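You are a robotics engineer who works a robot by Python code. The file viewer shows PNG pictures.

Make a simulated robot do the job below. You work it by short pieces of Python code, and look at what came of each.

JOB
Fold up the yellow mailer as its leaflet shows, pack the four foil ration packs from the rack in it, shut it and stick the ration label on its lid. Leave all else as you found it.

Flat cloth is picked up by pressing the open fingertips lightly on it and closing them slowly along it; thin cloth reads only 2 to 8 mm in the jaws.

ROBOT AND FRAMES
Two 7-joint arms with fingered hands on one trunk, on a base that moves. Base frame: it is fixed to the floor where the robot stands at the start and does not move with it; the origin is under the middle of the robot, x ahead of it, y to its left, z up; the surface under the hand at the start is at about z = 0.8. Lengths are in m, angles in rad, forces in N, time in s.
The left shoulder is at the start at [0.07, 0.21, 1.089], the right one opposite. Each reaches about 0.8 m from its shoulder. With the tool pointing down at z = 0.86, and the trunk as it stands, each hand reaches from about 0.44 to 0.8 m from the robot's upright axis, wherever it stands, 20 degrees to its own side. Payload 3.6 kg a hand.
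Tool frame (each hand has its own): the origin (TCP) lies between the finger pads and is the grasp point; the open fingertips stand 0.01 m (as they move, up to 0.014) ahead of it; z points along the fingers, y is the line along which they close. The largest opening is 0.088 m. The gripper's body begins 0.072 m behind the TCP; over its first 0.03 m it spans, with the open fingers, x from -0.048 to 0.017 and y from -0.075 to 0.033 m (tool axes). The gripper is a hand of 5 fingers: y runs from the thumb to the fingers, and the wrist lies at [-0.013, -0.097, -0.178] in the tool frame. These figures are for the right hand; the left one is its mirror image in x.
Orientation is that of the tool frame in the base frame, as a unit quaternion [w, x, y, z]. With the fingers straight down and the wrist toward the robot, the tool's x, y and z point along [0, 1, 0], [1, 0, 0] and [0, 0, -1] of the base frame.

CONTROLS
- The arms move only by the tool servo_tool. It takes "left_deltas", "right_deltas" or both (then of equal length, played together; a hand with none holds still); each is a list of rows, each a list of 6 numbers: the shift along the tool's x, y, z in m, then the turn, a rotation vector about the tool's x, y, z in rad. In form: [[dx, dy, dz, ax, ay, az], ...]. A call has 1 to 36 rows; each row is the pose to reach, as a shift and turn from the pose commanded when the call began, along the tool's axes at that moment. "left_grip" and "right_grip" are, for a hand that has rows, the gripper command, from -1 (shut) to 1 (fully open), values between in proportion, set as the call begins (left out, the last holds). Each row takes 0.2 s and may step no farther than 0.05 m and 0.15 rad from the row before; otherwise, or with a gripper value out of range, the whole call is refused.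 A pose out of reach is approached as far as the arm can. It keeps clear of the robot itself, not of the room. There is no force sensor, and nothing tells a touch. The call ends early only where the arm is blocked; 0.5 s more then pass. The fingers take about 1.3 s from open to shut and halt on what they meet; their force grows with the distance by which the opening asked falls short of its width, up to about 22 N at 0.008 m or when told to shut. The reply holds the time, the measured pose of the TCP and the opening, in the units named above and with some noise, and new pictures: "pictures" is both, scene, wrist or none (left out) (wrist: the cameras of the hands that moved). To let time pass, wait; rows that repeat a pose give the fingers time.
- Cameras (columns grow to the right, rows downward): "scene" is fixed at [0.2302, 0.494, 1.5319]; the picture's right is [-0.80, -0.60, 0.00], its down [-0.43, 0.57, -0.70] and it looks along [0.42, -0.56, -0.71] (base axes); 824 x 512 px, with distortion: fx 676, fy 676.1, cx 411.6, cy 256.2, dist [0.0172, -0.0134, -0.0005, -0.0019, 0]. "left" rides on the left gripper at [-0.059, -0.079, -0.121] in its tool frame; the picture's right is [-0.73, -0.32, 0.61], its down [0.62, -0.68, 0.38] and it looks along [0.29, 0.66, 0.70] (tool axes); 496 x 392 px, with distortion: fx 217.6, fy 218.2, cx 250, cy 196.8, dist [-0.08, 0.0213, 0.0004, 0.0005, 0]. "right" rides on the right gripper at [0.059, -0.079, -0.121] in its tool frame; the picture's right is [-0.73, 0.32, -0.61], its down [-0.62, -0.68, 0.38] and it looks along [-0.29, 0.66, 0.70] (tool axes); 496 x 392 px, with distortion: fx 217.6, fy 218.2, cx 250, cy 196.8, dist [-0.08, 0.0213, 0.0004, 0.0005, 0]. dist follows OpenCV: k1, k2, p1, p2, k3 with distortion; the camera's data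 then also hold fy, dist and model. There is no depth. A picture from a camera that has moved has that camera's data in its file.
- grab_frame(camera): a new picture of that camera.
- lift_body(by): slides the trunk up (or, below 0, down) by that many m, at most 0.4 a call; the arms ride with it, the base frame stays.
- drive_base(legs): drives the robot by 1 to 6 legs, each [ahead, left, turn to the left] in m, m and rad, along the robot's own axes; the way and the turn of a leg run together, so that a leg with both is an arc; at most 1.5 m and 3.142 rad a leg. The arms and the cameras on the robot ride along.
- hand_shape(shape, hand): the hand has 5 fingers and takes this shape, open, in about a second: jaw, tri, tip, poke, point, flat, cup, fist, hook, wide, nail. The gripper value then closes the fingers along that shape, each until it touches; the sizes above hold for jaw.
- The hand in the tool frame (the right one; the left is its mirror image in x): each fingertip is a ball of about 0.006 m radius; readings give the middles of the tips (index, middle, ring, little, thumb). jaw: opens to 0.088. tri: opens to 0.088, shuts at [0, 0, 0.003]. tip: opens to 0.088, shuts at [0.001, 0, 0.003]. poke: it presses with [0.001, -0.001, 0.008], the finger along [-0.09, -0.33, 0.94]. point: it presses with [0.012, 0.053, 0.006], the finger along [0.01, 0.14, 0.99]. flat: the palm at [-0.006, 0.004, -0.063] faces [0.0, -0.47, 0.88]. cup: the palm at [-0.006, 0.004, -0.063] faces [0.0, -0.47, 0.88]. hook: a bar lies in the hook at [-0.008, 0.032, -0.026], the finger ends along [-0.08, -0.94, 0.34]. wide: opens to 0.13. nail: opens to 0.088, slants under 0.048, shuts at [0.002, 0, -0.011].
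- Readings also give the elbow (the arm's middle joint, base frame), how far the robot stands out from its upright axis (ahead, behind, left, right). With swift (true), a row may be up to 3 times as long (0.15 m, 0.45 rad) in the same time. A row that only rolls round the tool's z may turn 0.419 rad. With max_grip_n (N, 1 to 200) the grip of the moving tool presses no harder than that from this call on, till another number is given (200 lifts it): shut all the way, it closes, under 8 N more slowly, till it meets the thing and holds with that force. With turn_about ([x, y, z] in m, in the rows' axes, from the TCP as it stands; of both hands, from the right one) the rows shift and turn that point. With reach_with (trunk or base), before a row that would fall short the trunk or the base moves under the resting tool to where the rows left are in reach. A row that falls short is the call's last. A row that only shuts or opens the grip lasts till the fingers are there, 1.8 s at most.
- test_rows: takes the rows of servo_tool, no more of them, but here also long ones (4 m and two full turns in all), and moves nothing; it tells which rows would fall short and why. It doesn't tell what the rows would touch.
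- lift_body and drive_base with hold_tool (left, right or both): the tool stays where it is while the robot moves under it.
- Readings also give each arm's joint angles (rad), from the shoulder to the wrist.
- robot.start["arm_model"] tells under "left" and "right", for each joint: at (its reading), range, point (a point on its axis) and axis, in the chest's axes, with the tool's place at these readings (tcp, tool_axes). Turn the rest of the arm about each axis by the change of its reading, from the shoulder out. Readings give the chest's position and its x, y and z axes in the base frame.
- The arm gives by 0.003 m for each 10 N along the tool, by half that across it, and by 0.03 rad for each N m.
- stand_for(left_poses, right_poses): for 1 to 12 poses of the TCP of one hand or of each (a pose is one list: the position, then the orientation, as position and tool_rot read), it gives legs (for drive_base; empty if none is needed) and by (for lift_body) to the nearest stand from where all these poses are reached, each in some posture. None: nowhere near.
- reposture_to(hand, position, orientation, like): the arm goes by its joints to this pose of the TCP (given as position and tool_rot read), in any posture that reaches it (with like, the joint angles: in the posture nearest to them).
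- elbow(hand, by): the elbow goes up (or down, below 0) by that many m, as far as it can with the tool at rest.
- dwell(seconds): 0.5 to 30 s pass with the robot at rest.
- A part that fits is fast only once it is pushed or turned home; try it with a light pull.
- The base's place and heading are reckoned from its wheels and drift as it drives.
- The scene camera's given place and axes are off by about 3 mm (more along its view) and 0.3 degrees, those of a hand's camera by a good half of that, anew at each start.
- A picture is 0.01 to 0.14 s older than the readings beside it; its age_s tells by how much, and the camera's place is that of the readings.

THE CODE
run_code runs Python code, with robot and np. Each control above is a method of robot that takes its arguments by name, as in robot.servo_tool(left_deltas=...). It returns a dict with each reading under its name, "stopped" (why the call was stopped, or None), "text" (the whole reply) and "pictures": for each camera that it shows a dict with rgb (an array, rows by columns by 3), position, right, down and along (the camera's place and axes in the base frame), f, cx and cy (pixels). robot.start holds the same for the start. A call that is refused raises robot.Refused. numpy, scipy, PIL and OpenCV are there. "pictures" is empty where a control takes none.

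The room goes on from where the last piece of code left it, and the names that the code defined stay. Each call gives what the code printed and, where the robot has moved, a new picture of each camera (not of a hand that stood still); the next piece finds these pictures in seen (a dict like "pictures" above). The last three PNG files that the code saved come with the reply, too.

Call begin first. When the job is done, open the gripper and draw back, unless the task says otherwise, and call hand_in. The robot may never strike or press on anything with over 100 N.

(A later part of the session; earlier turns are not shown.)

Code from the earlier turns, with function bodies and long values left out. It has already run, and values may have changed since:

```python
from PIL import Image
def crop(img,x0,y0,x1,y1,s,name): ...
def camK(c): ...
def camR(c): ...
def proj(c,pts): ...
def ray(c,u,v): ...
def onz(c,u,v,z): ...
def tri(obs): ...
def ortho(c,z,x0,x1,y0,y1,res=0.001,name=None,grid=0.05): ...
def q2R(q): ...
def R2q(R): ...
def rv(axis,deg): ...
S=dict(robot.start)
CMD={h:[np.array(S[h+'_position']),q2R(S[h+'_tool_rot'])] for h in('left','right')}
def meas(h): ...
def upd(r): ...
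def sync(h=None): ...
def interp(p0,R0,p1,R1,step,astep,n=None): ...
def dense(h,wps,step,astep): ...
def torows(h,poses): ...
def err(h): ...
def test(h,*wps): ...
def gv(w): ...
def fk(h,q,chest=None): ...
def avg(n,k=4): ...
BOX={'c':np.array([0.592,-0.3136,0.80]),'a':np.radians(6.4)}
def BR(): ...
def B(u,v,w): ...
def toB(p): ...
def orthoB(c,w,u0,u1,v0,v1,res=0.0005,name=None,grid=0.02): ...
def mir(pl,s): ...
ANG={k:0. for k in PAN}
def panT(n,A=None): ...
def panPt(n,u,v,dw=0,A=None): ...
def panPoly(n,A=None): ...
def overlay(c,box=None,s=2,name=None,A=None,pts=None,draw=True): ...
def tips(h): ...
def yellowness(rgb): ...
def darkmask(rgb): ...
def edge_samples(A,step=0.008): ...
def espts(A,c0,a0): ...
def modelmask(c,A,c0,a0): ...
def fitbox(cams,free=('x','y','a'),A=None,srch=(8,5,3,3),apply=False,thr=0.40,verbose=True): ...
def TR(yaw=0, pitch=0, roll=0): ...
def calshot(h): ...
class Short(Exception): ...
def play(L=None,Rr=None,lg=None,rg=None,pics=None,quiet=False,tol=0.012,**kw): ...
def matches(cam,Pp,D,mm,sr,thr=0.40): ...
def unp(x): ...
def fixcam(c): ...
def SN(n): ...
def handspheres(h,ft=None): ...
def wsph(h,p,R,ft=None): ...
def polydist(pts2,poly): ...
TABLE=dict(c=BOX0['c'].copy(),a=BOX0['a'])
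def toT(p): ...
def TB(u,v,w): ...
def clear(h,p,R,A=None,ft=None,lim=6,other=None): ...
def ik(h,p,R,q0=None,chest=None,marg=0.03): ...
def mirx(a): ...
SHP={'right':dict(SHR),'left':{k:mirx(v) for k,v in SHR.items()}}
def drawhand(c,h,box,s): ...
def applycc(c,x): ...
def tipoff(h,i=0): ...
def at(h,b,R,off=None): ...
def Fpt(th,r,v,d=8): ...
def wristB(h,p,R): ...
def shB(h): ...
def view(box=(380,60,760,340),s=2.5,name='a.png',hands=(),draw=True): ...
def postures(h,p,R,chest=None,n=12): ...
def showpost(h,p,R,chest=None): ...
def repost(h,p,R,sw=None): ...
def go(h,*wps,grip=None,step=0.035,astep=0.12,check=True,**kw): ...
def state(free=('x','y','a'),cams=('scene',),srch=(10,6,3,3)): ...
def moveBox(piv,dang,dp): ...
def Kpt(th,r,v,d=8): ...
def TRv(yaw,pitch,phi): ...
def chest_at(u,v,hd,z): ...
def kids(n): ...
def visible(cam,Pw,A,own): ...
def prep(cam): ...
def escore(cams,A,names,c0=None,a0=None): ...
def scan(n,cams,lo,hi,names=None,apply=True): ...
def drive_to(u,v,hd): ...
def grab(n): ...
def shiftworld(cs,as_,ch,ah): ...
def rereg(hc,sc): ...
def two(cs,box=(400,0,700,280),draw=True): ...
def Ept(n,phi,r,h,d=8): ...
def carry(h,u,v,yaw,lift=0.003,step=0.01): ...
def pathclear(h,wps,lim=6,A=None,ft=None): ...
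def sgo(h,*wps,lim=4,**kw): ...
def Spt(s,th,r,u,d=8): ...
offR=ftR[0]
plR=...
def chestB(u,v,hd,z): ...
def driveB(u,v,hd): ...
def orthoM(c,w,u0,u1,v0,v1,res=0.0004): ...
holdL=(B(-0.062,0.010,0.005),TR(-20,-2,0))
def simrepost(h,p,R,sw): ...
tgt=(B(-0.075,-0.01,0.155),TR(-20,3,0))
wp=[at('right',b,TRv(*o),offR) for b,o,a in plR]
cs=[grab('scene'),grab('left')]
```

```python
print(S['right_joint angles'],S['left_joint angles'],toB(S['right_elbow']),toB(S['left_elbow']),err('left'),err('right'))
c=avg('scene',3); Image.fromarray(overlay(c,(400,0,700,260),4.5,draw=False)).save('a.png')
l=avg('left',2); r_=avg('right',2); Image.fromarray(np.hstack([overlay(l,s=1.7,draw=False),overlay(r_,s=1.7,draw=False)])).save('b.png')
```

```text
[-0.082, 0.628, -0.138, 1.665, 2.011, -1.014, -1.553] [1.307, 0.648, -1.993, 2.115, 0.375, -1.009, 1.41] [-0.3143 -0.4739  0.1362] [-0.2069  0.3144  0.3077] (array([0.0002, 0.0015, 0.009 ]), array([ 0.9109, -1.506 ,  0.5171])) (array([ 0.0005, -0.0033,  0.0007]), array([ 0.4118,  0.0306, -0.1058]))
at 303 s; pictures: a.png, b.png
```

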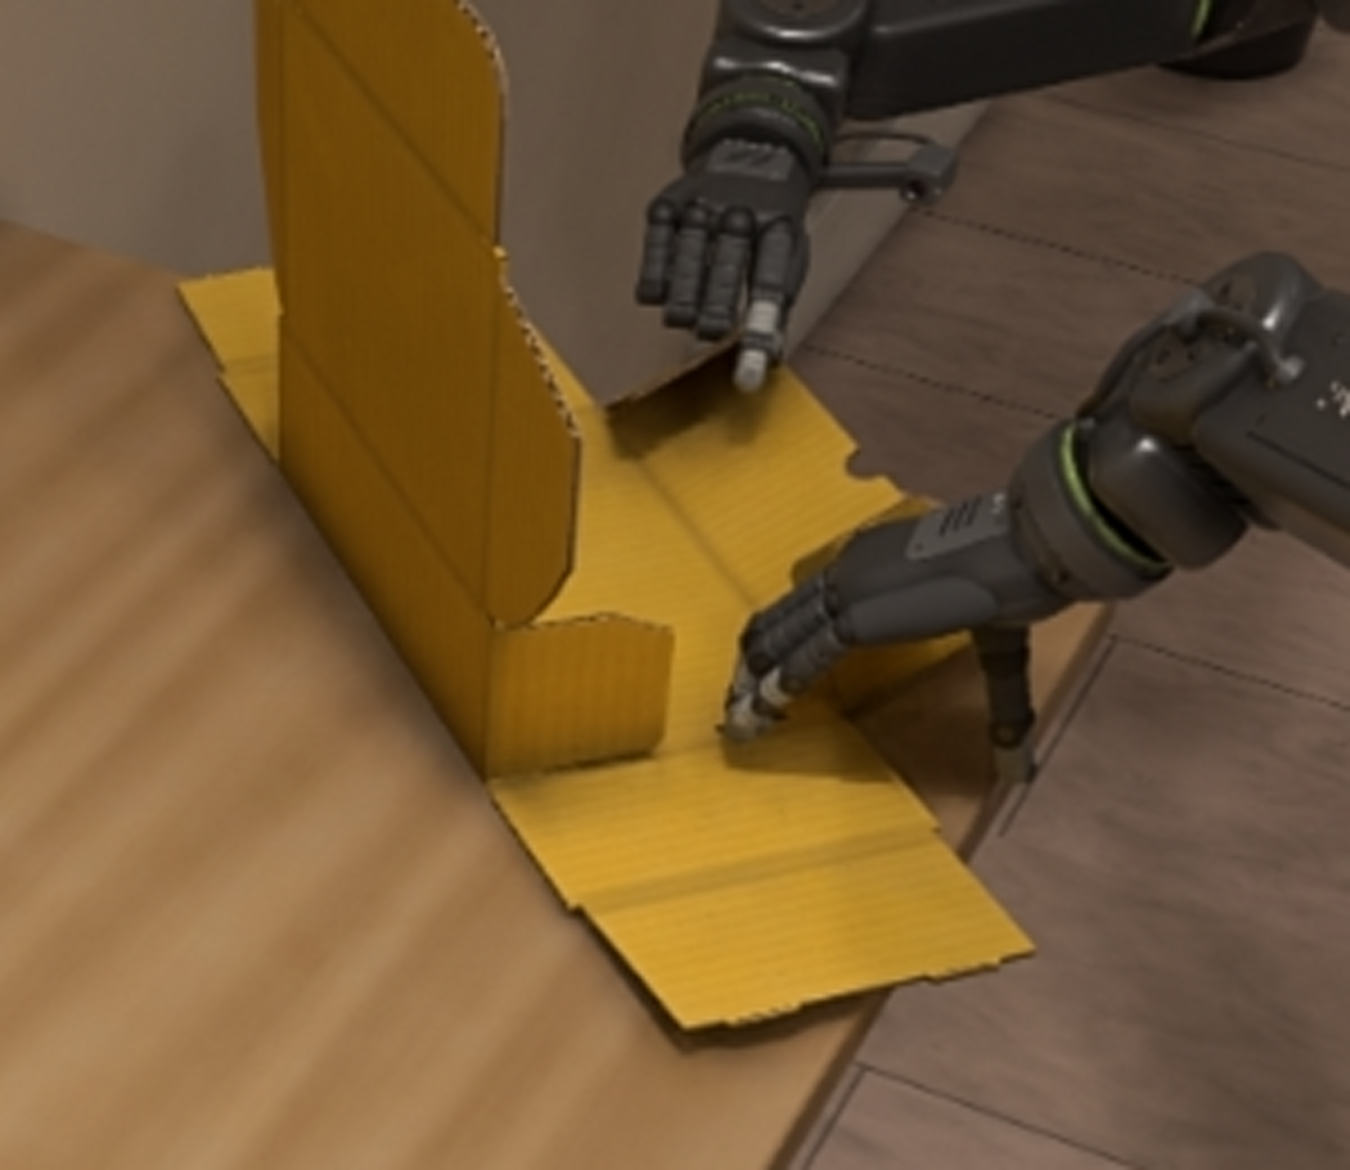

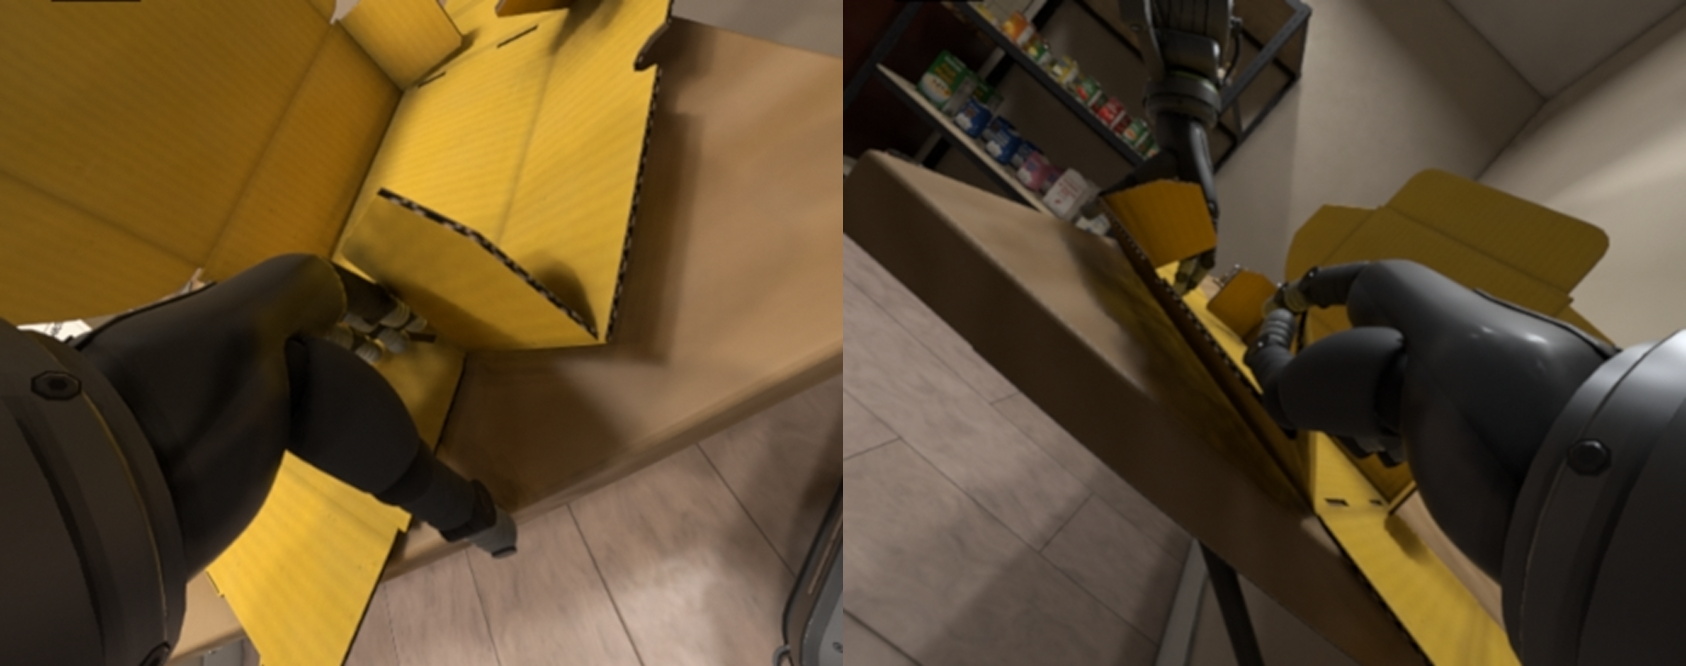

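```python
p,R=CMD['right']
go('right',(p+[0,0,0.11],R),step=0.012)
upd(robot.dwell(seconds=0.5))
c=avg('scene',2); Image.fromarray(overlay(c,(400,0,700,260),4,draw=False)).save('a.png')
```

```text
right B [  -8.2 -203.4  127.9] errB [ 0.9  0.  -1.5] deg [0.2 0.2 0.1] op 0.0002 t 306.4
at 307 s; pictures: scene, right, a.png
```

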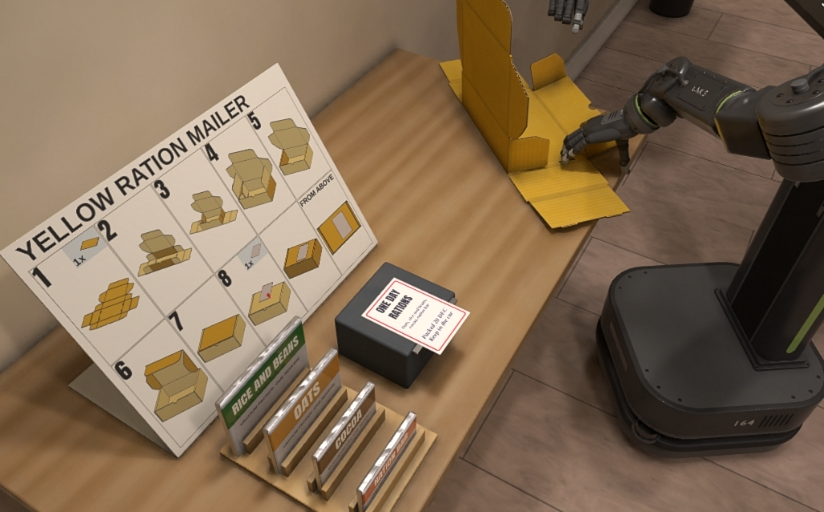

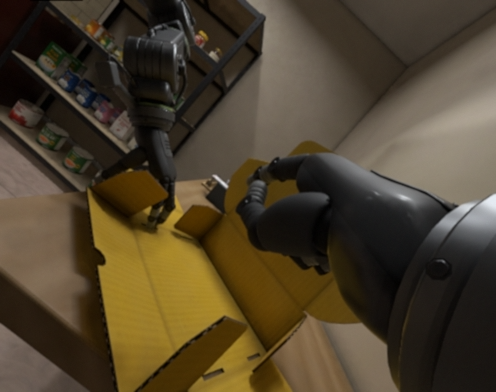

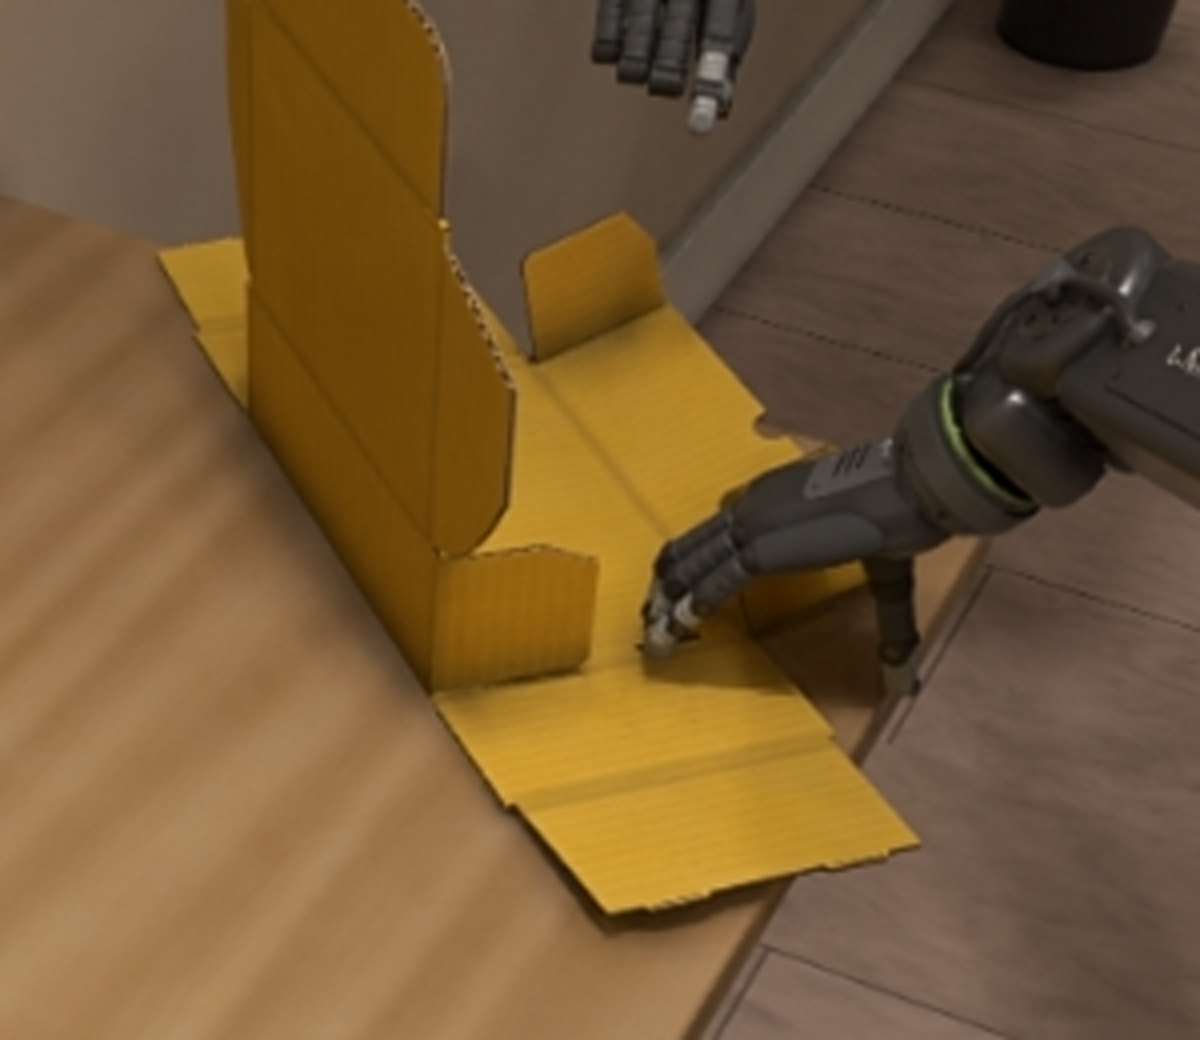

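```python
def poseFrom(cam,pairs,z=0.803):
    W=np.array([onz(cam,*px,z)[:2] for _,px in pairs]); M=np.array([m for m,_ in pairs])/1e3
    a=W-W.mean(0); b=M-M.mean(0); th=np.arctan2((b[:,0]*a[:,1]-b[:,1]*a[:,0]).sum(),(a*b).sum()); R2=np.array([[np.cos(th),-np.sin(th)],[np.sin(th),np.cos(th)]])
    BOX['c']=np.r_[W.mean(0)-R2@M.mean(0),0.8]; BOX['a']=th; print('T',toT(BOX['c']),np.degrees(th-TABLE['a']),'res',np.round((a-b@R2.T)*1e3,1).tolist())
poseFrom(c,[((74.5,116.5),(508.7,174.2)),((-74,116.5),(588,160)),((-74,-116.5),(532.5,91))])
print(np.round(toB(tips('left'))*1e3))
p,R=CMD['left']; go('left',(p+[0,0,0.03],R),step=0.005)
c1=grab('scene')
go('left',(p+[0,0,0.13],R),step=0.01)
upd(robot.dwell(seconds=0.5))
c=avg('scene',2); Image.fromarray(np.hstack([overlay(x_,(420,0,700,260),2.8,draw=False) for x_ in(c1,c)])).save('a.png')
```

```text
T [ 0.0803 -0.1568  0.    ] 47.437392308305576 res [[2.0, -3.5], [-0.9, -0.2], [-1.1, 3.7]]
[[ -38.   98.   10.]
 [ -28.  109.    9.]
 [ -18.  119.   11.]
 [ -12.  130.   29.]
 [-107.  169.   11.]]
left B [-71.2 137.5  35.1] errB [0.4 0.7 0.1] deg [-0.1  0.2 -0.1] op 0.0858 t 308.6
left B [-71.6 136.3 136.1] errB [ 0.1 -0.4  1.1] deg [-0.1  0.2 -0.3] op 0.0858 t 311.0
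at 311 s; pictures: scene, left, a.png
```

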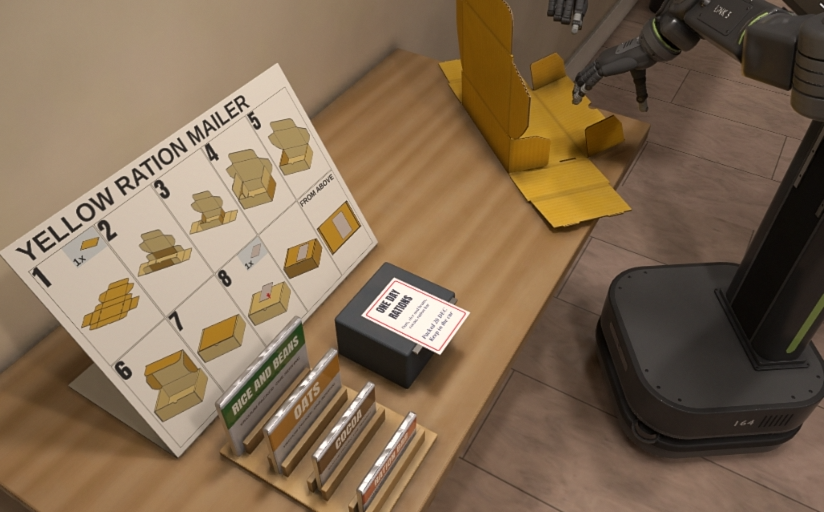

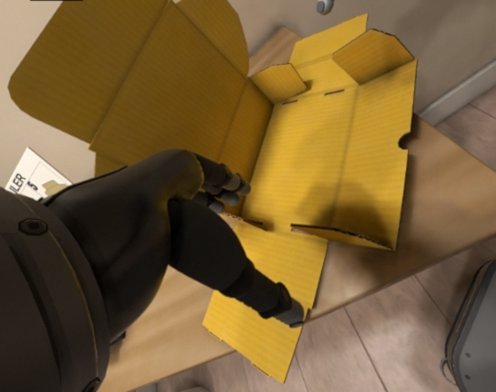

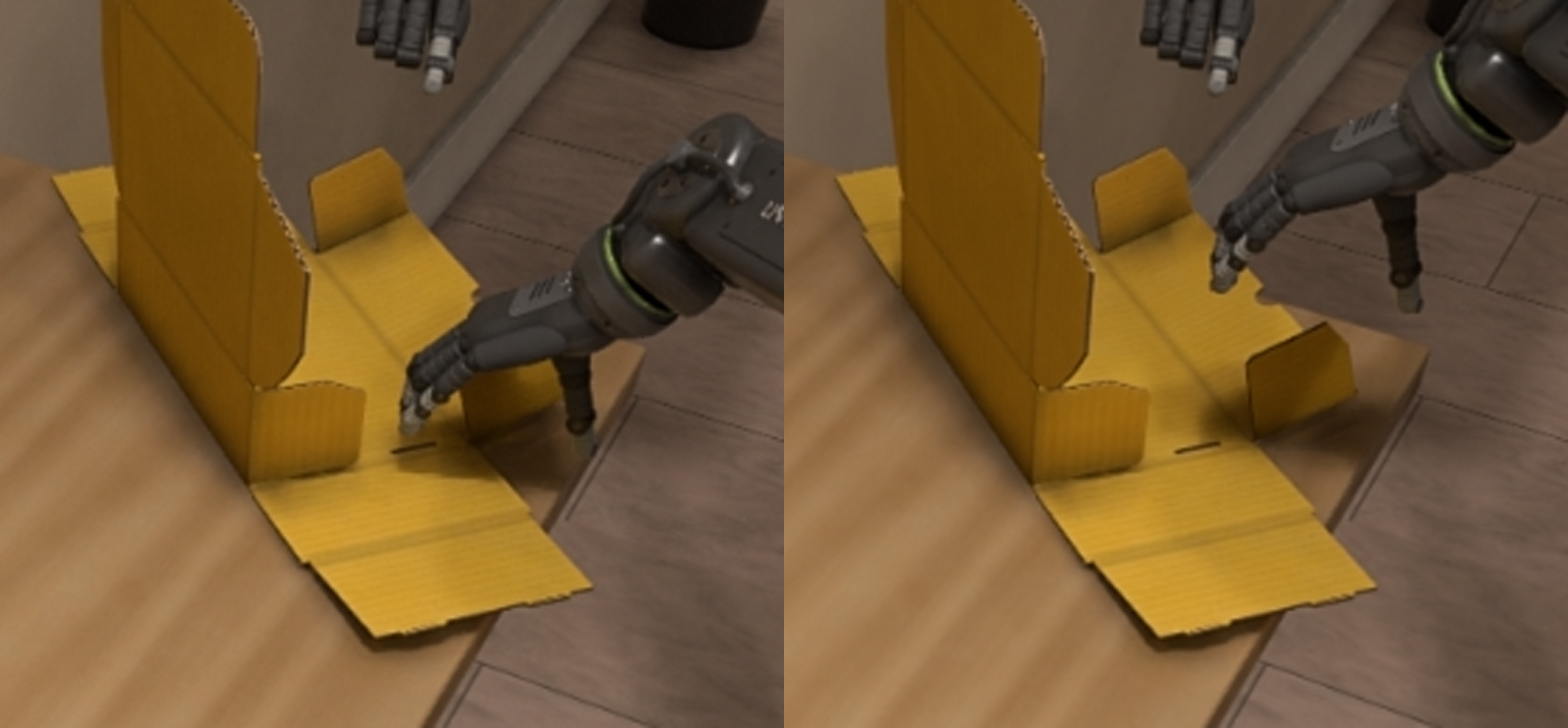

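```python
ANG.update(F=17,SL=7,PL=0,IL=0,SR=0,PR=0,IR=0,eFR=80,eFL=88,K=87,lid=0)
cs=[avg('scene',2),avg('left',2),avg('right',2)]
fitbox(cs,('x','y','a','F','SL','K','lid'),apply=True,srch=(12,8,5,3,3))
for n in('eFL','eKL','eFR','eKR'): scan(n,cs,60,110)
fitbox(cs[1:],('x','y','a'));fitbox(cs[:1],('x','y','a'))
print(toT(BOX['c']),np.degrees(BOX['a']-TABLE['a']),toB(S['chest position']),toB(meas('right')[0]))
two(cs,(420,0,700,260))
```

```text
fit {'x': 4.7, 'y': 0.3, 'a': 0.7, 'F': 20.5, 'SL': 5.7, 'K': 88.2, 'lid': -2.2} n [114, 105, 50] med 1.04
scan eFL [(np.float64(87.0), 7.11)]
scan eKL [(np.float64(84.0), 6.26)]
scan eFR [(np.float64(98.0), 6.1), (np.float64(75.0), 2.15), (np.float64(60.0), 1.5)]
scan eKR [(np.float64(81.0), 5.77), (np.float64(110.0), 3.25)]
fit {'x': 2.3, 'y': 2.2, 'a': 0.2} n [120, 46] med 1.2
fit {'x': -2.2, 'y': -0.2, 'a': -0.0} n [119] med 0.59
[ 0.085 -0.157  0.   ] 48.16755613368368 [-0.4816  0.1904  0.3852] [-0.1066 -0.0756  0.1253]
at 311 s; pictures: a.png
```

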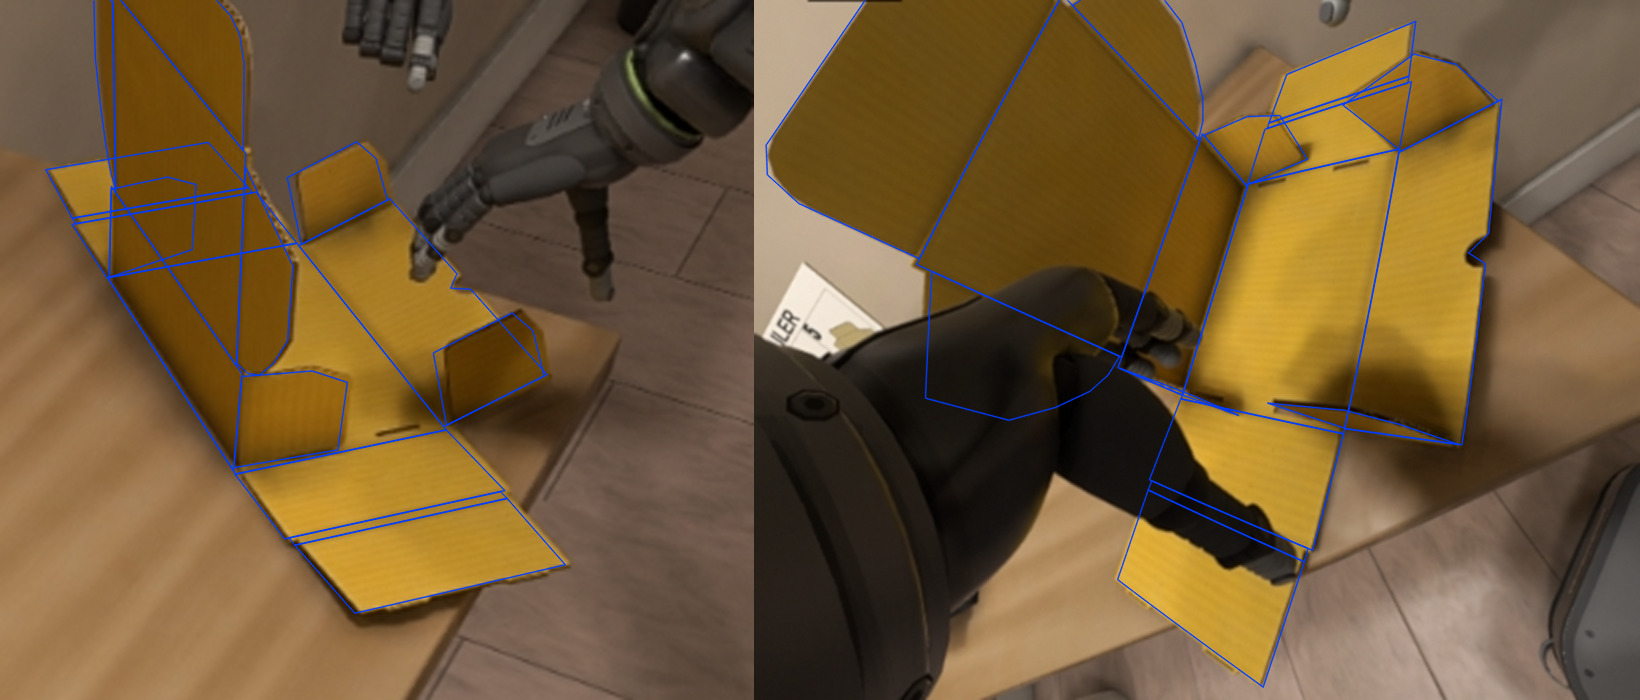

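```python
ANG['F']=18
ft30=np.array(SHP['left']['jaw']).copy(); ft30[:4,1]=[0.021,0.021,0.021,0.021]; ft30[4,1]=-0.0215; ft30[:,2]+=0.002
holdS=(B(0.0,0.0,0.006),TR(-70,-2,0))
for f in(18,40,60,75,92): print(f,{k:v for k,v in clear('left',*holdS,A=dict(ANG,F=f),ft=ft30,lim=15).items() if not k.startswith(('base','table'))})
showpost('left',*holdS)
pl=[((-185,-70,50),(15,38,0),18),((-175,-65,2),(15,42,0),18),((-140,-62,5),(15,42,0),18)]+[(Fpt(t,60,v),(15,p_,0),t) for t,v,p_ in((25,-58,40),(40,-50,38),(55,-40,35),(70,-35,32),(82,-35,30),(93,-35,28))]
wp=[at('right',b,TRv(*o),offR) for b,o,a in pl]
for w,x_ in zip(wp,pl): print(np.round(x_[0]),clear('right',*w,A=dict(ANG,F=x_[2]),lim=8,other=holdS))
print(test('right',(B(-0.16,-0.10,0.11),TR(30,30,0)),*wp)[:200])
lw=[(B(-0.03,0.07,0.14),TR(-55,0,0)),(B(0,0,0.12),holdS[1]),(B(0,0,0.03),holdS[1])]
print(test('left',*lw)[:200],pathclear('left',lw,10,ft=ft30))
```

```text
18 {}
40 {}
60 {}
75 {}
92 {}
left [(20, 0.16, 6), (40, 0.29, 6), (60, 0.45, 6), (80, 0.64, 6), (100, 0.63, 2), (120, 0.34, 3), (140, 0.07, 3)]
[-185  -70   50] {}
[-175  -65    2] {}
[-140  -62    5] {'F/f0': 6, 'table/f0': 7, 'table/tip0': 1}
[-132.  -58.   20.] {'F/f0': -2, 'F/tip0': 5}
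[-125.  -50.   34.] {'F/f0': 1, 'F/tip0': 5}
[-115.  -40.   46.] {'F/f0': 4, 'F/tip0': 5}
[-102.  -35.   55.] {'F/f0': 5, 'F/tip0': 4}
[-90. -35.  60.] {'F/f0': 6, 'F/tip0': 4}
[-79. -35.  62.] {'F/f0': 7, 'F/tip0': 4}
every row is in reach
right fingertips at the last pose, as now bent (base frame): [[0.679, -0.565, 0.856], [0.671, -0.641, 0.871], [0.682, -0.649, 0.874], [0.691, -0.654, 0.877], [0.664, -0.595, 0.86
every row is in reach
left fingertips at the last pose, as now bent (base frame): [[0.743, -0.497, 0.826], [0.748, -0.484, 0.824], [0.752, -0.471, 0.828], [0.754, -0.458, 0.844], [0.65, -0.465, 0.831] {}
at 311 s; pictures: scene
```

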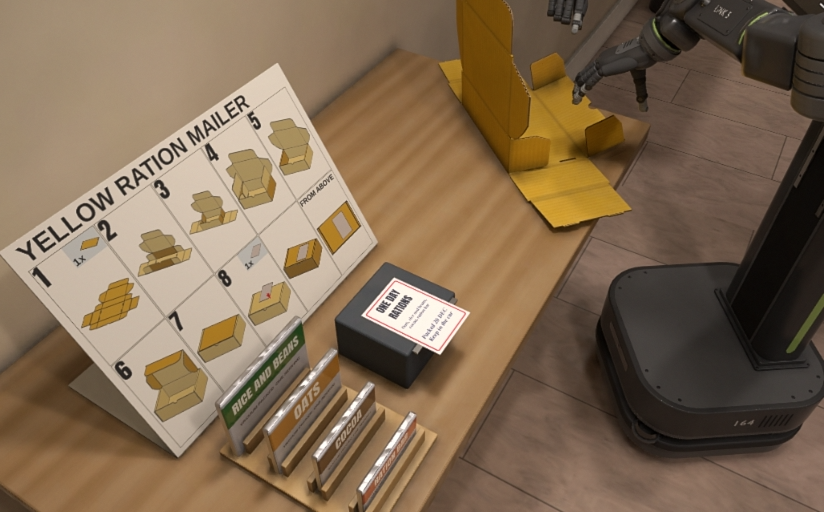

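```python
print(S['right_fingertips'][0],offR)
sgo('right',(B(-0.16,-0.10,0.11),TR(30,30,0)),wp[0])
go('left',*lw[:2],grip=gv(0.03)); go('left',lw[2],step=0.02); go('left',holdS,step=0.006)
print(np.round(toB(tips('left'))*1e3),S['right_fingertips'][0])
cs=[grab('scene'),grab('right')]; two(cs,(420,0,700,260))
```

```text
[0.0124, 0.0517, -0.001] [ 0.0116  0.0561 -0.0019]
right B [-222.2  -91.4   12.4] errB [ 1.4  0.9 -1.6] deg [0.2 0.3 0.1] op 0.0002 t 314.2
left B [ -1.    1.  121.2] errB [-1.   1.   1.2] deg [-0.   0.  -0.1] op 0.0293 t 315.9
left B [-0.  -0.9 30.8] errB [-0.  -0.9  0.8] deg [-0.1  0.1 -0.1] op 0.0305 t 317.4
left B [ 0.6 -0.9 14. ] errB [ 0.6 -0.9  8. ] deg [-0.4 -0.6 -0.1] op 0.0304 t 318.7
[[  3. -20.  10.]
 [ 16. -16.  11.]
 [ 30. -13.  14.]
 [ 42. -10.  23.]
 [ -7.  20.  11.]] [0.0124, 0.0517, -0.001]
at 319 s; pictures: scene, right, left, a.png
```

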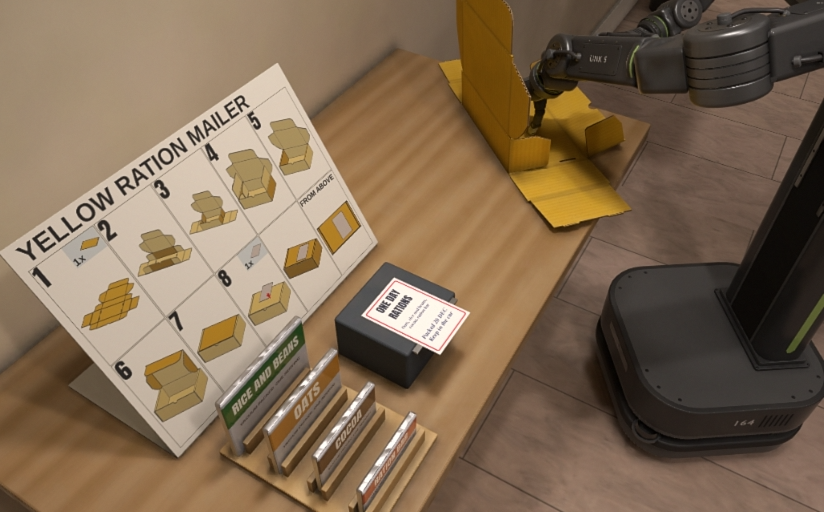

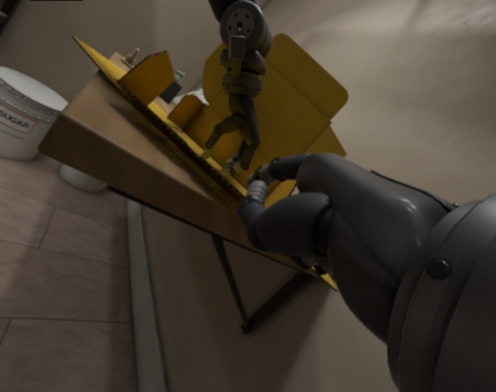

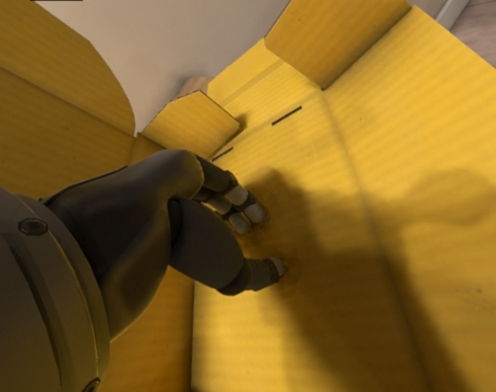

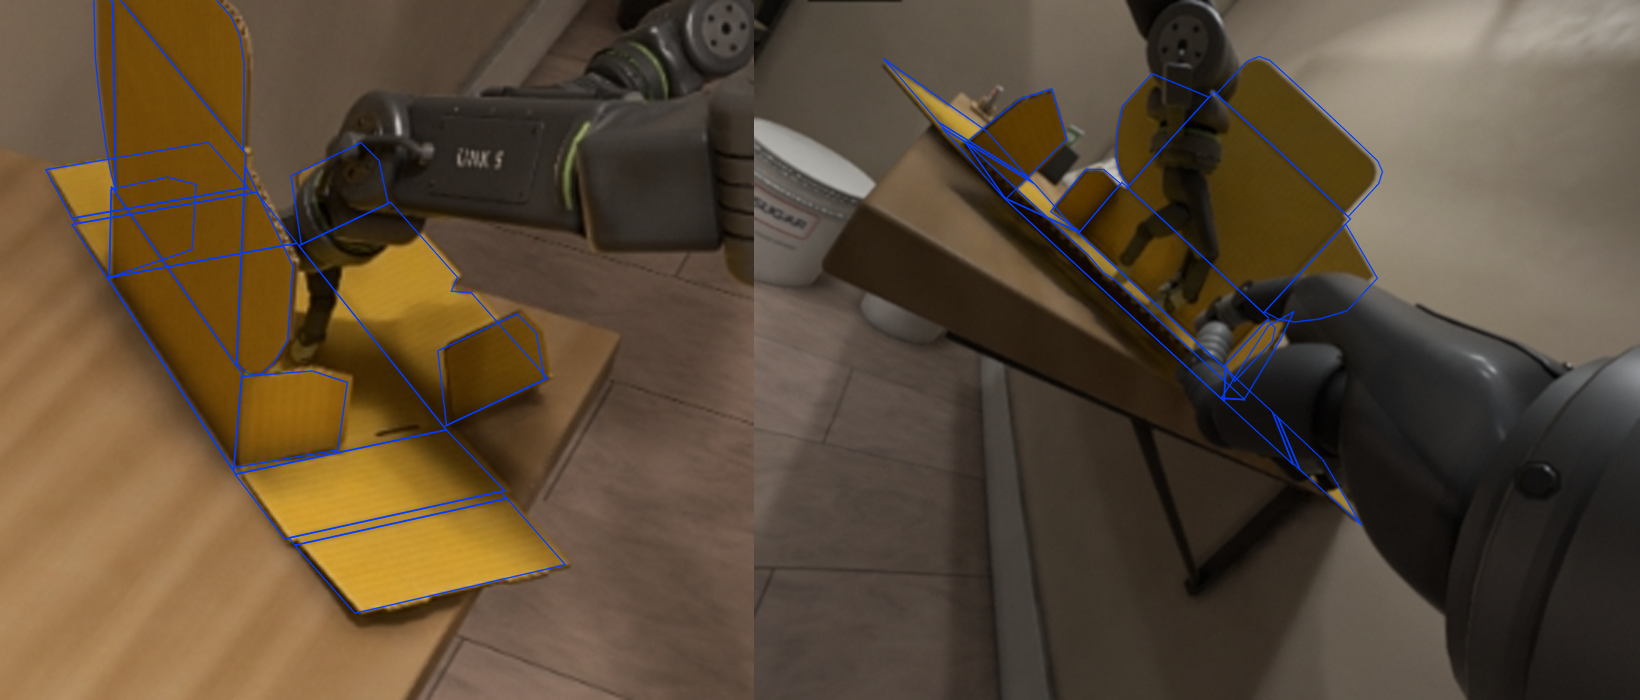

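```python
o_=tipoff('right'); wp=[at('right',b,TRv(*o),o_) for b,o,a in pl]
wp[2]=at('right',(-140,-66,7),TRv(15,42,0),o_)
go('right',*wp[1:3],step=0.015)
go('right',*wp[3:],step=0.008)
ANG['F']=90; c1=[grab('scene'),grab('left')]; print(S['right_fingertips'][0]); scan('F',c1,75,100,kids('F'))
go('right',wp[-3],wp[-4],at('right',(-160,-40,70),TRv(15,32,0),o_),step=0.012)
upd(robot.dwell(seconds=0.5))
cs=[grab('scene'),grab('left'),grab('right')]; scan('F',cs,35,95,kids('F')); two(cs,(420,0,700,260))
```

```text
right B [-172.1  -85.4  -30.1] errB [ 1.1  2.4 -1.8] deg [ 0.1  0.1 -0.3] op 0.0002 t 321.3
right B [-120.2  -59.7   33.6] errB [-1.  -1.  -3.1] deg [0.2 0.2 0.2] op 0.0002 t 325.1
[0.0119, 0.0526, 0.0]
scan F [(np.float64(92.0), 10.72)]
right B [-197.   -62.7   39.9] errB [ 1.6  0.5 -1.9] deg [ 0.1  0.  -0.3] op 0.0808 t 327.5
scan F [(np.float64(49.0), 14.76), (np.float64(80.0), 5.73), (np.float64(89.0), 5.42)]
at 328 s; pictures: scene, right, a.png
```

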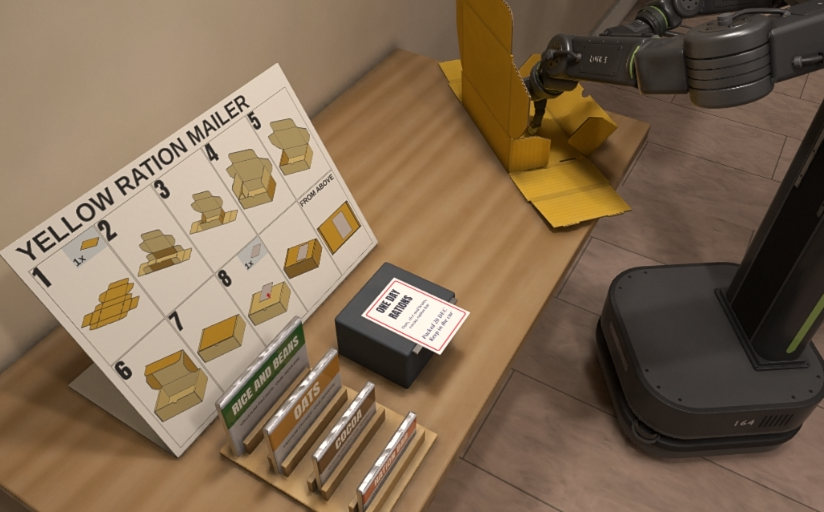

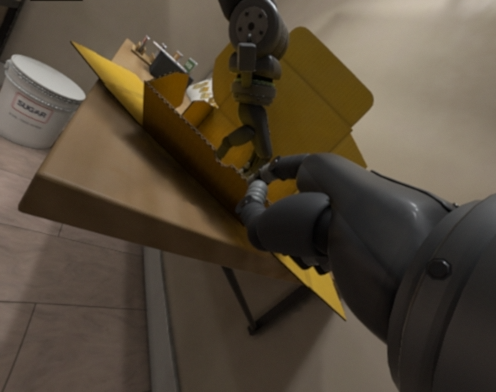

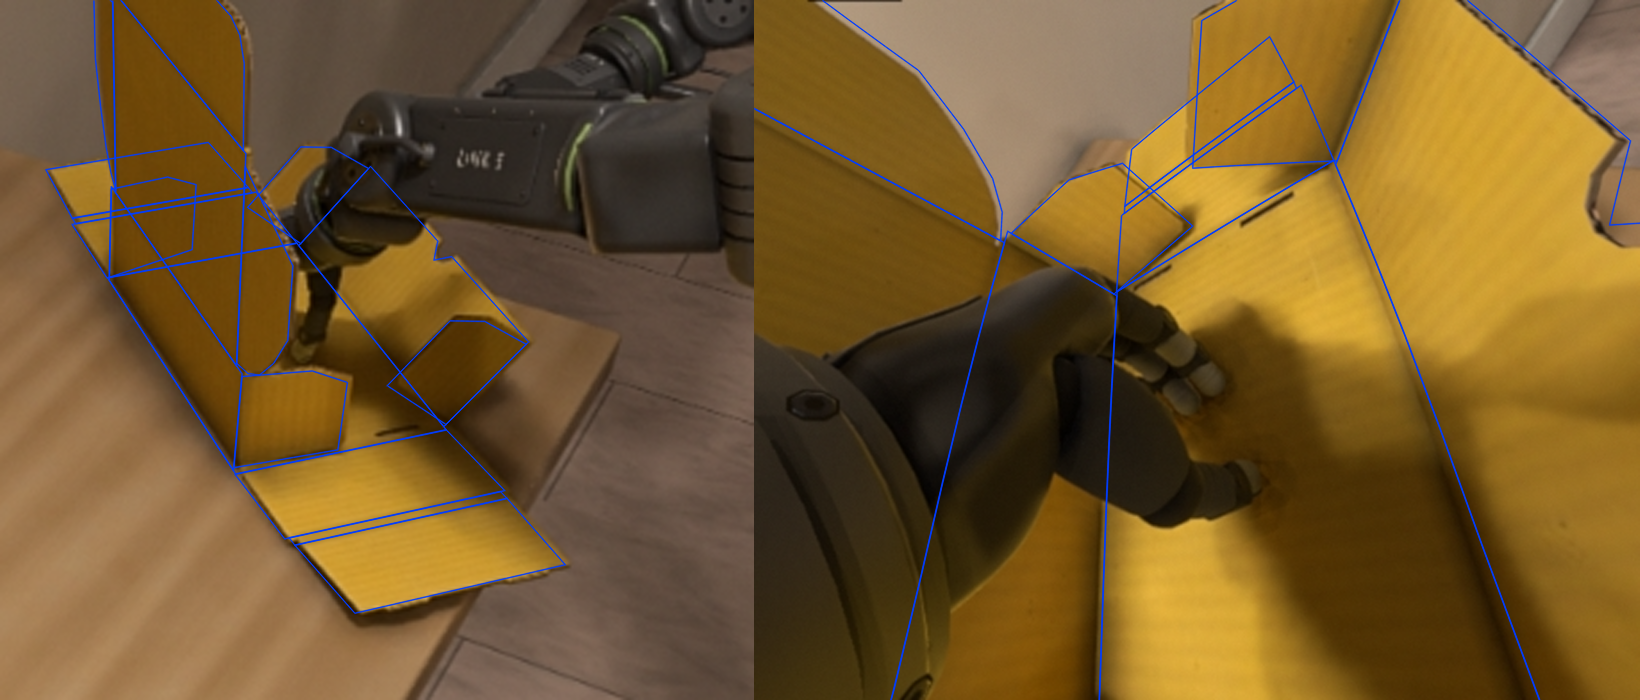

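```python
def J(): print('qL',S['left_joint angles'],'qR',S['right_joint angles'])
sgo('right',at('right',(-150,-130,130),TRv(30,30,0),o_),at('right',(-150,-260,150),TRv(40,25,0),o_))
p,R=CMD['left']; go('left',(p+[0,0,0.03],R),step=0.015)
sgo('left',(B(0,0,0.12),R),(B(-0.07,0.03,0.14),TR(-25,12,0)),(B(-0.155,0.03,0.105),TR(0,36,0)))
go('left',(None,None),grip=gv(0.05))
pin=(B(-0.104,0.03,0.037),TR(0,38,0)); print(pathclear('left',[pin],8)); J()
cs=[grab('scene'),grab('left')]; two(cs,(420,0,700,260))
```

```text
right B [-175.5 -298.8  123.6] errB [ 2.1  0.5 -3.6] deg [ 0.4  0.2 -0. ] op 0.0808 t 330.2
left B [ 0.5 -0.6 37.6] errB [ 0.5 -0.6  1.6] deg [ 0.  -0.  -0.1] op 0.0301 t 331.2
TEST left hand would fall short: row 3 (row 3: joint 6 at its end (1 is at the shoulder); short by 0.055 m and 0.367 rad; the last pose is in reach with the trunk moved by 0.1 m; with reach_with the robot looks for a place from which the rows are in reach)
left fingertips at the last pose, as now bent (base frame): [[0.598, -0.574, 0
Traceback (most recent call last):
  File "code73", line 5, in <module>
    sgo('left',(B(0,0,0.12),R),(B(-0.07,0.03,0.14),TR(-25,12,0)),(B(-0.155,0.03,0.105),TR(0,36,0)))
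    ~~~^^^^^^^^^^^^^^^^^^^^^^^^^^^^^^^^^^^^^^^^^^^^^^^^^^^^^^^^^^^^^^^^^^^^^^^^^^^^^^^^^^^^^^^^^^^^
  File "code54", line 10, in sgo
    return go(h,*wps,**kw)
  File "code27", line 26, in go
    if not t.startswith('every row'): print('TEST',t[:330]); raise Short()
                                                             ^^^^^^^^^^^^^
Short
at 331 s; pictures: scene, right, left
```

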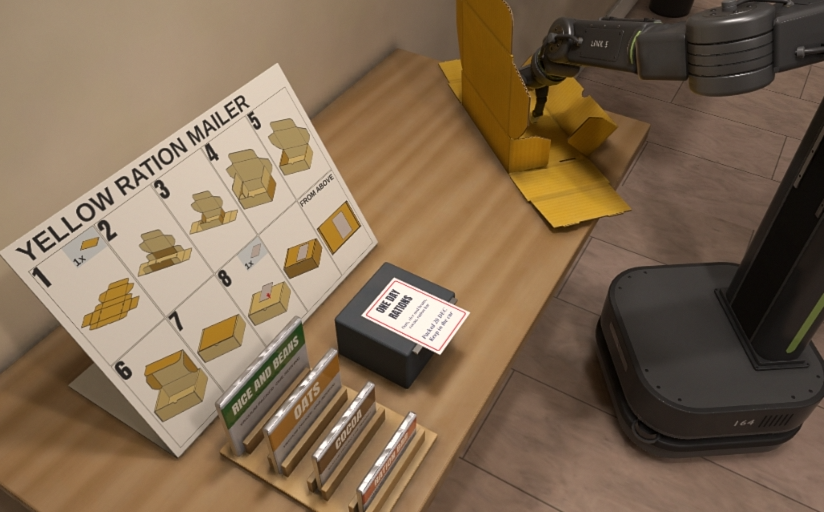

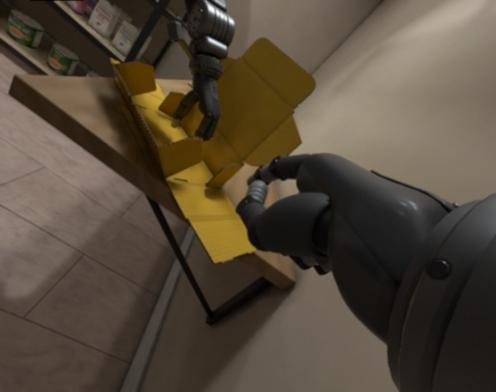

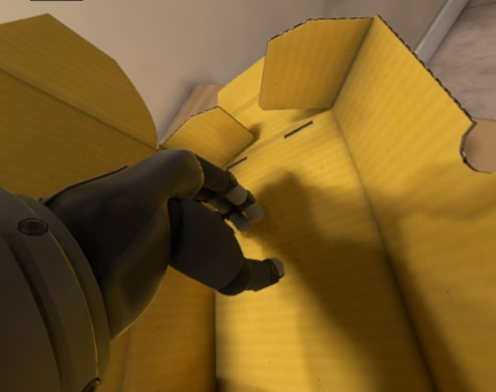

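```python
sgo('left',(B(0,0,0.125),None),(B(-0.04,0.12,0.20),TR(-55,5,0)))
def carried(p,R,u,v,yaw):
    c1=TB(u,v,0); c1[2]=0.8; Rz=rv([0,0,1],np.degrees(TABLE['a']-BOX['a'])+yaw); return Rz@(p-BOX['c'])+c1,Rz@R
for pt,v in((35,-0.04),(25,-0.04),(25,-0.06)):
    pin=(B(-0.105,v,0.038),TR(0,pt,0)); print(pt,v); showpost('right',*pin); showpost('right',*carried(*pin,0.0,-0.115,27))
J()
```

```text
left B [-39.7 121.8 198.8] errB [ 0.3  1.8 -1.2] deg [-0.1 -0.2 -0.2] op 0.0301 t 334.2
35 -0.04
right [(20, 0.27, 4), (40, 0.27, 4), (60, 0.27, 4), (80, 0.27, 4), (100, 0.17, 6), (120, -0.03, 6), (140, -0.2, 3)]
right [(20, -0.2, 6), (40, -0.45, 6), (60, -0.64, 6), (80, -0.76, 6), (100, -0.77, 6), (120, -0.67, 6), (140, -0.49, 6)]
25 -0.04
right [(20, 0.23, 4), (40, 0.23, 4), (60, 0.23, 4), (80, 0.23, 4), (100, 0.23, 4), (120, 0.08, 3), (140, -0.19, 3)]
right [(20, -0.24, 6), (40, -0.45, 6), (60, -0.6, 6), (80, -0.66, 6), (100, -0.63, 6), (120, -0.5, 6), (140, -0.31, 6)]
25 -0.06
right [(20, 0.23, 4), (40, 0.23, 4), (60, 0.23, 4), (80, 0.23, 4), (100, 0.23, 4), (120, 0.09, 3), (140, -0.2, 3)]
right [(20, -0.21, 6), (40, -0.42, 6), (60, -0.58, 6), (80, -0.66, 6), (100, -0.64, 6), (120, -0.52, 6), (140, -0.34, 6)]
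qL [1.737, 0.766, -1.81, 2.241, 0.977, -0.904, 0.997] qR [-0.408, 1.054, 0.452, 1.682, 2.112, -1.138, -1.271]
at 334 s; pictures: scene, left
```

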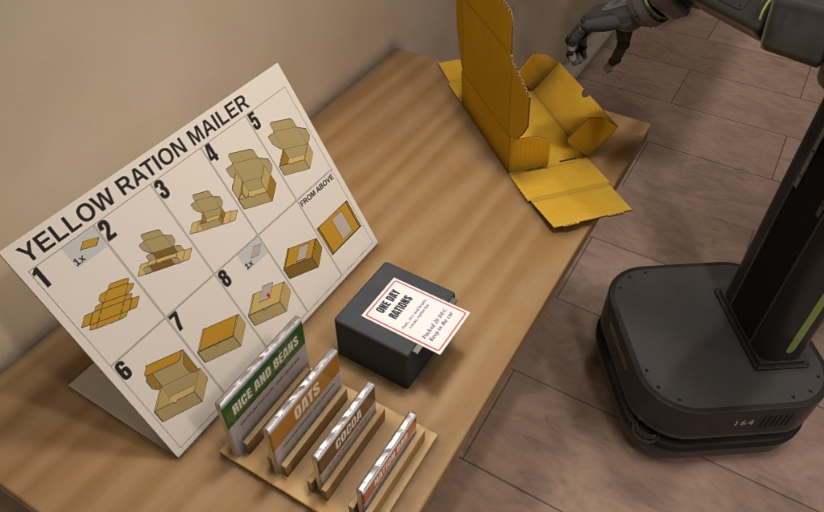

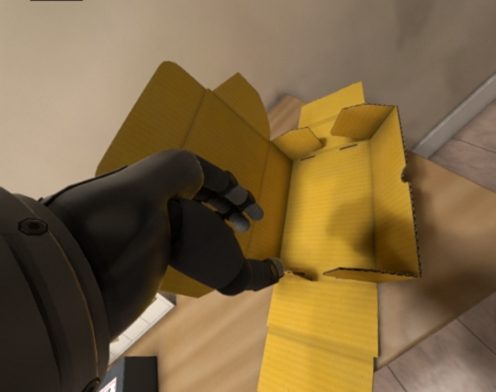

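```python
sgo('right',(B(-0.13,-0.17,0.125),TR(25,25,0)))
upd(robot.hand_shape(shape='jaw',hand='right'))
sgo('right',(B(-0.145,-0.05,0.105),TR(0,32,0)),grip=gv(0.055))
pin=(B(-0.105,-0.045,0.038),TR(0,35,0)); print(pathclear('right',[pin],8)); J()
cs=[grab('scene'),grab('right')]; two(cs,(420,0,700,260))
```

```text
right B [-130.4 -171.2  123.1] errB [-0.4 -1.2 -1.9] deg [-0.   0.1 -0.3] op 0.0808 t 336.3
TEST right hand would fall short: row 1 (row 1: joint 4 at its end (1 is at the shoulder); short by 0.024 m and 0.087 rad; the last pose is in reach with the trunk moved by 0.05 m; with reach_with the robot looks for a place from which the rows are in reach)
right fingertips at the last pose, as now bent (base frame): [[0.674, -0.587
Traceback (most recent call last):
  File "code75", line 4, in <module>
    sgo('right',(B(-0.145,-0.05,0.105),TR(0,32,0)),grip=gv(0.055))
    ~~~^^^^^^^^^^^^^^^^^^^^^^^^^^^^^^^^^^^^^^^^^^^^^^^^^^^^^^^^^^^
  File "code54", line 10, in sgo
    return go(h,*wps,**kw)
  File "code27", line 26, in go
    if not t.startswith('every row'): print('TEST',t[:330]); raise Short()
                                                             ^^^^^^^^^^^^^
Short
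at 337 s; pictures: scene, right
```

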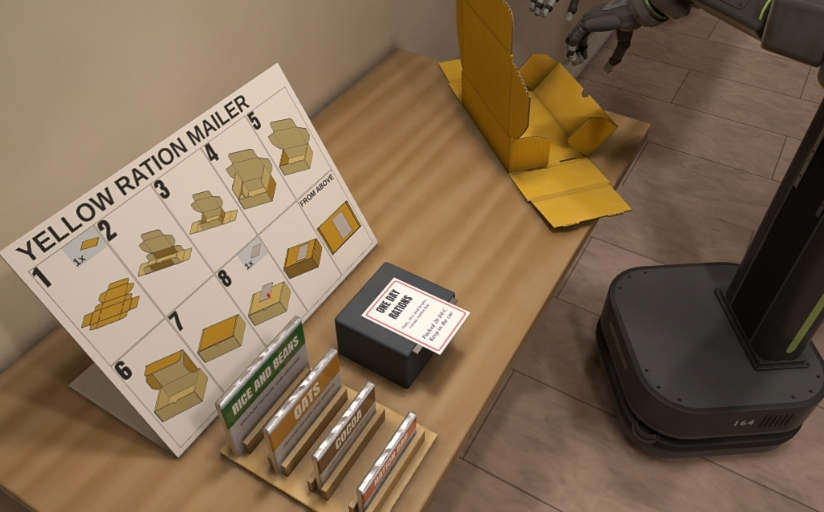

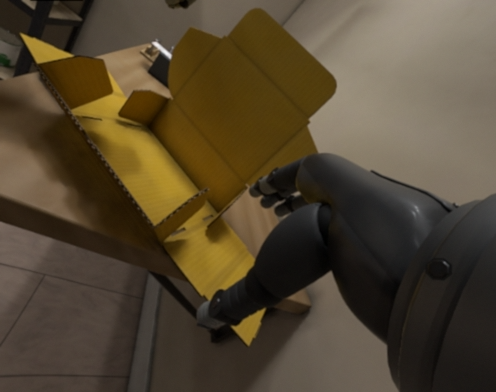

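```python
upd(robot.lift_body(by=0.06)); sync()
sgo('right',(B(-0.12,-0.15,0.14),TR(20,25,0)),(B(-0.14,-0.047,0.105),TR(0,32,0)),grip=gv(0.055))
pin=(B(-0.105,-0.045,0.038),TR(0,35,0)); print(pathclear('right',[pin],8)); J()
cs=[grab('scene'),grab('right')]; two(cs,(420,0,700,260))
```

```text
right B [-139.   -46.5  105.5] errB [1.  0.5 0.5] deg [ 0.  -0.1  0.5] op 0.0553 t 342.9
{}
qL [1.751, 0.761, -1.829, 2.239, 0.976, -0.892, 1.005] qR [-0.557, 0.208, -0.12, 2.354, 0.122, -0.564, -0.012]
at 343 s; pictures: scene, right, left, a.png
```

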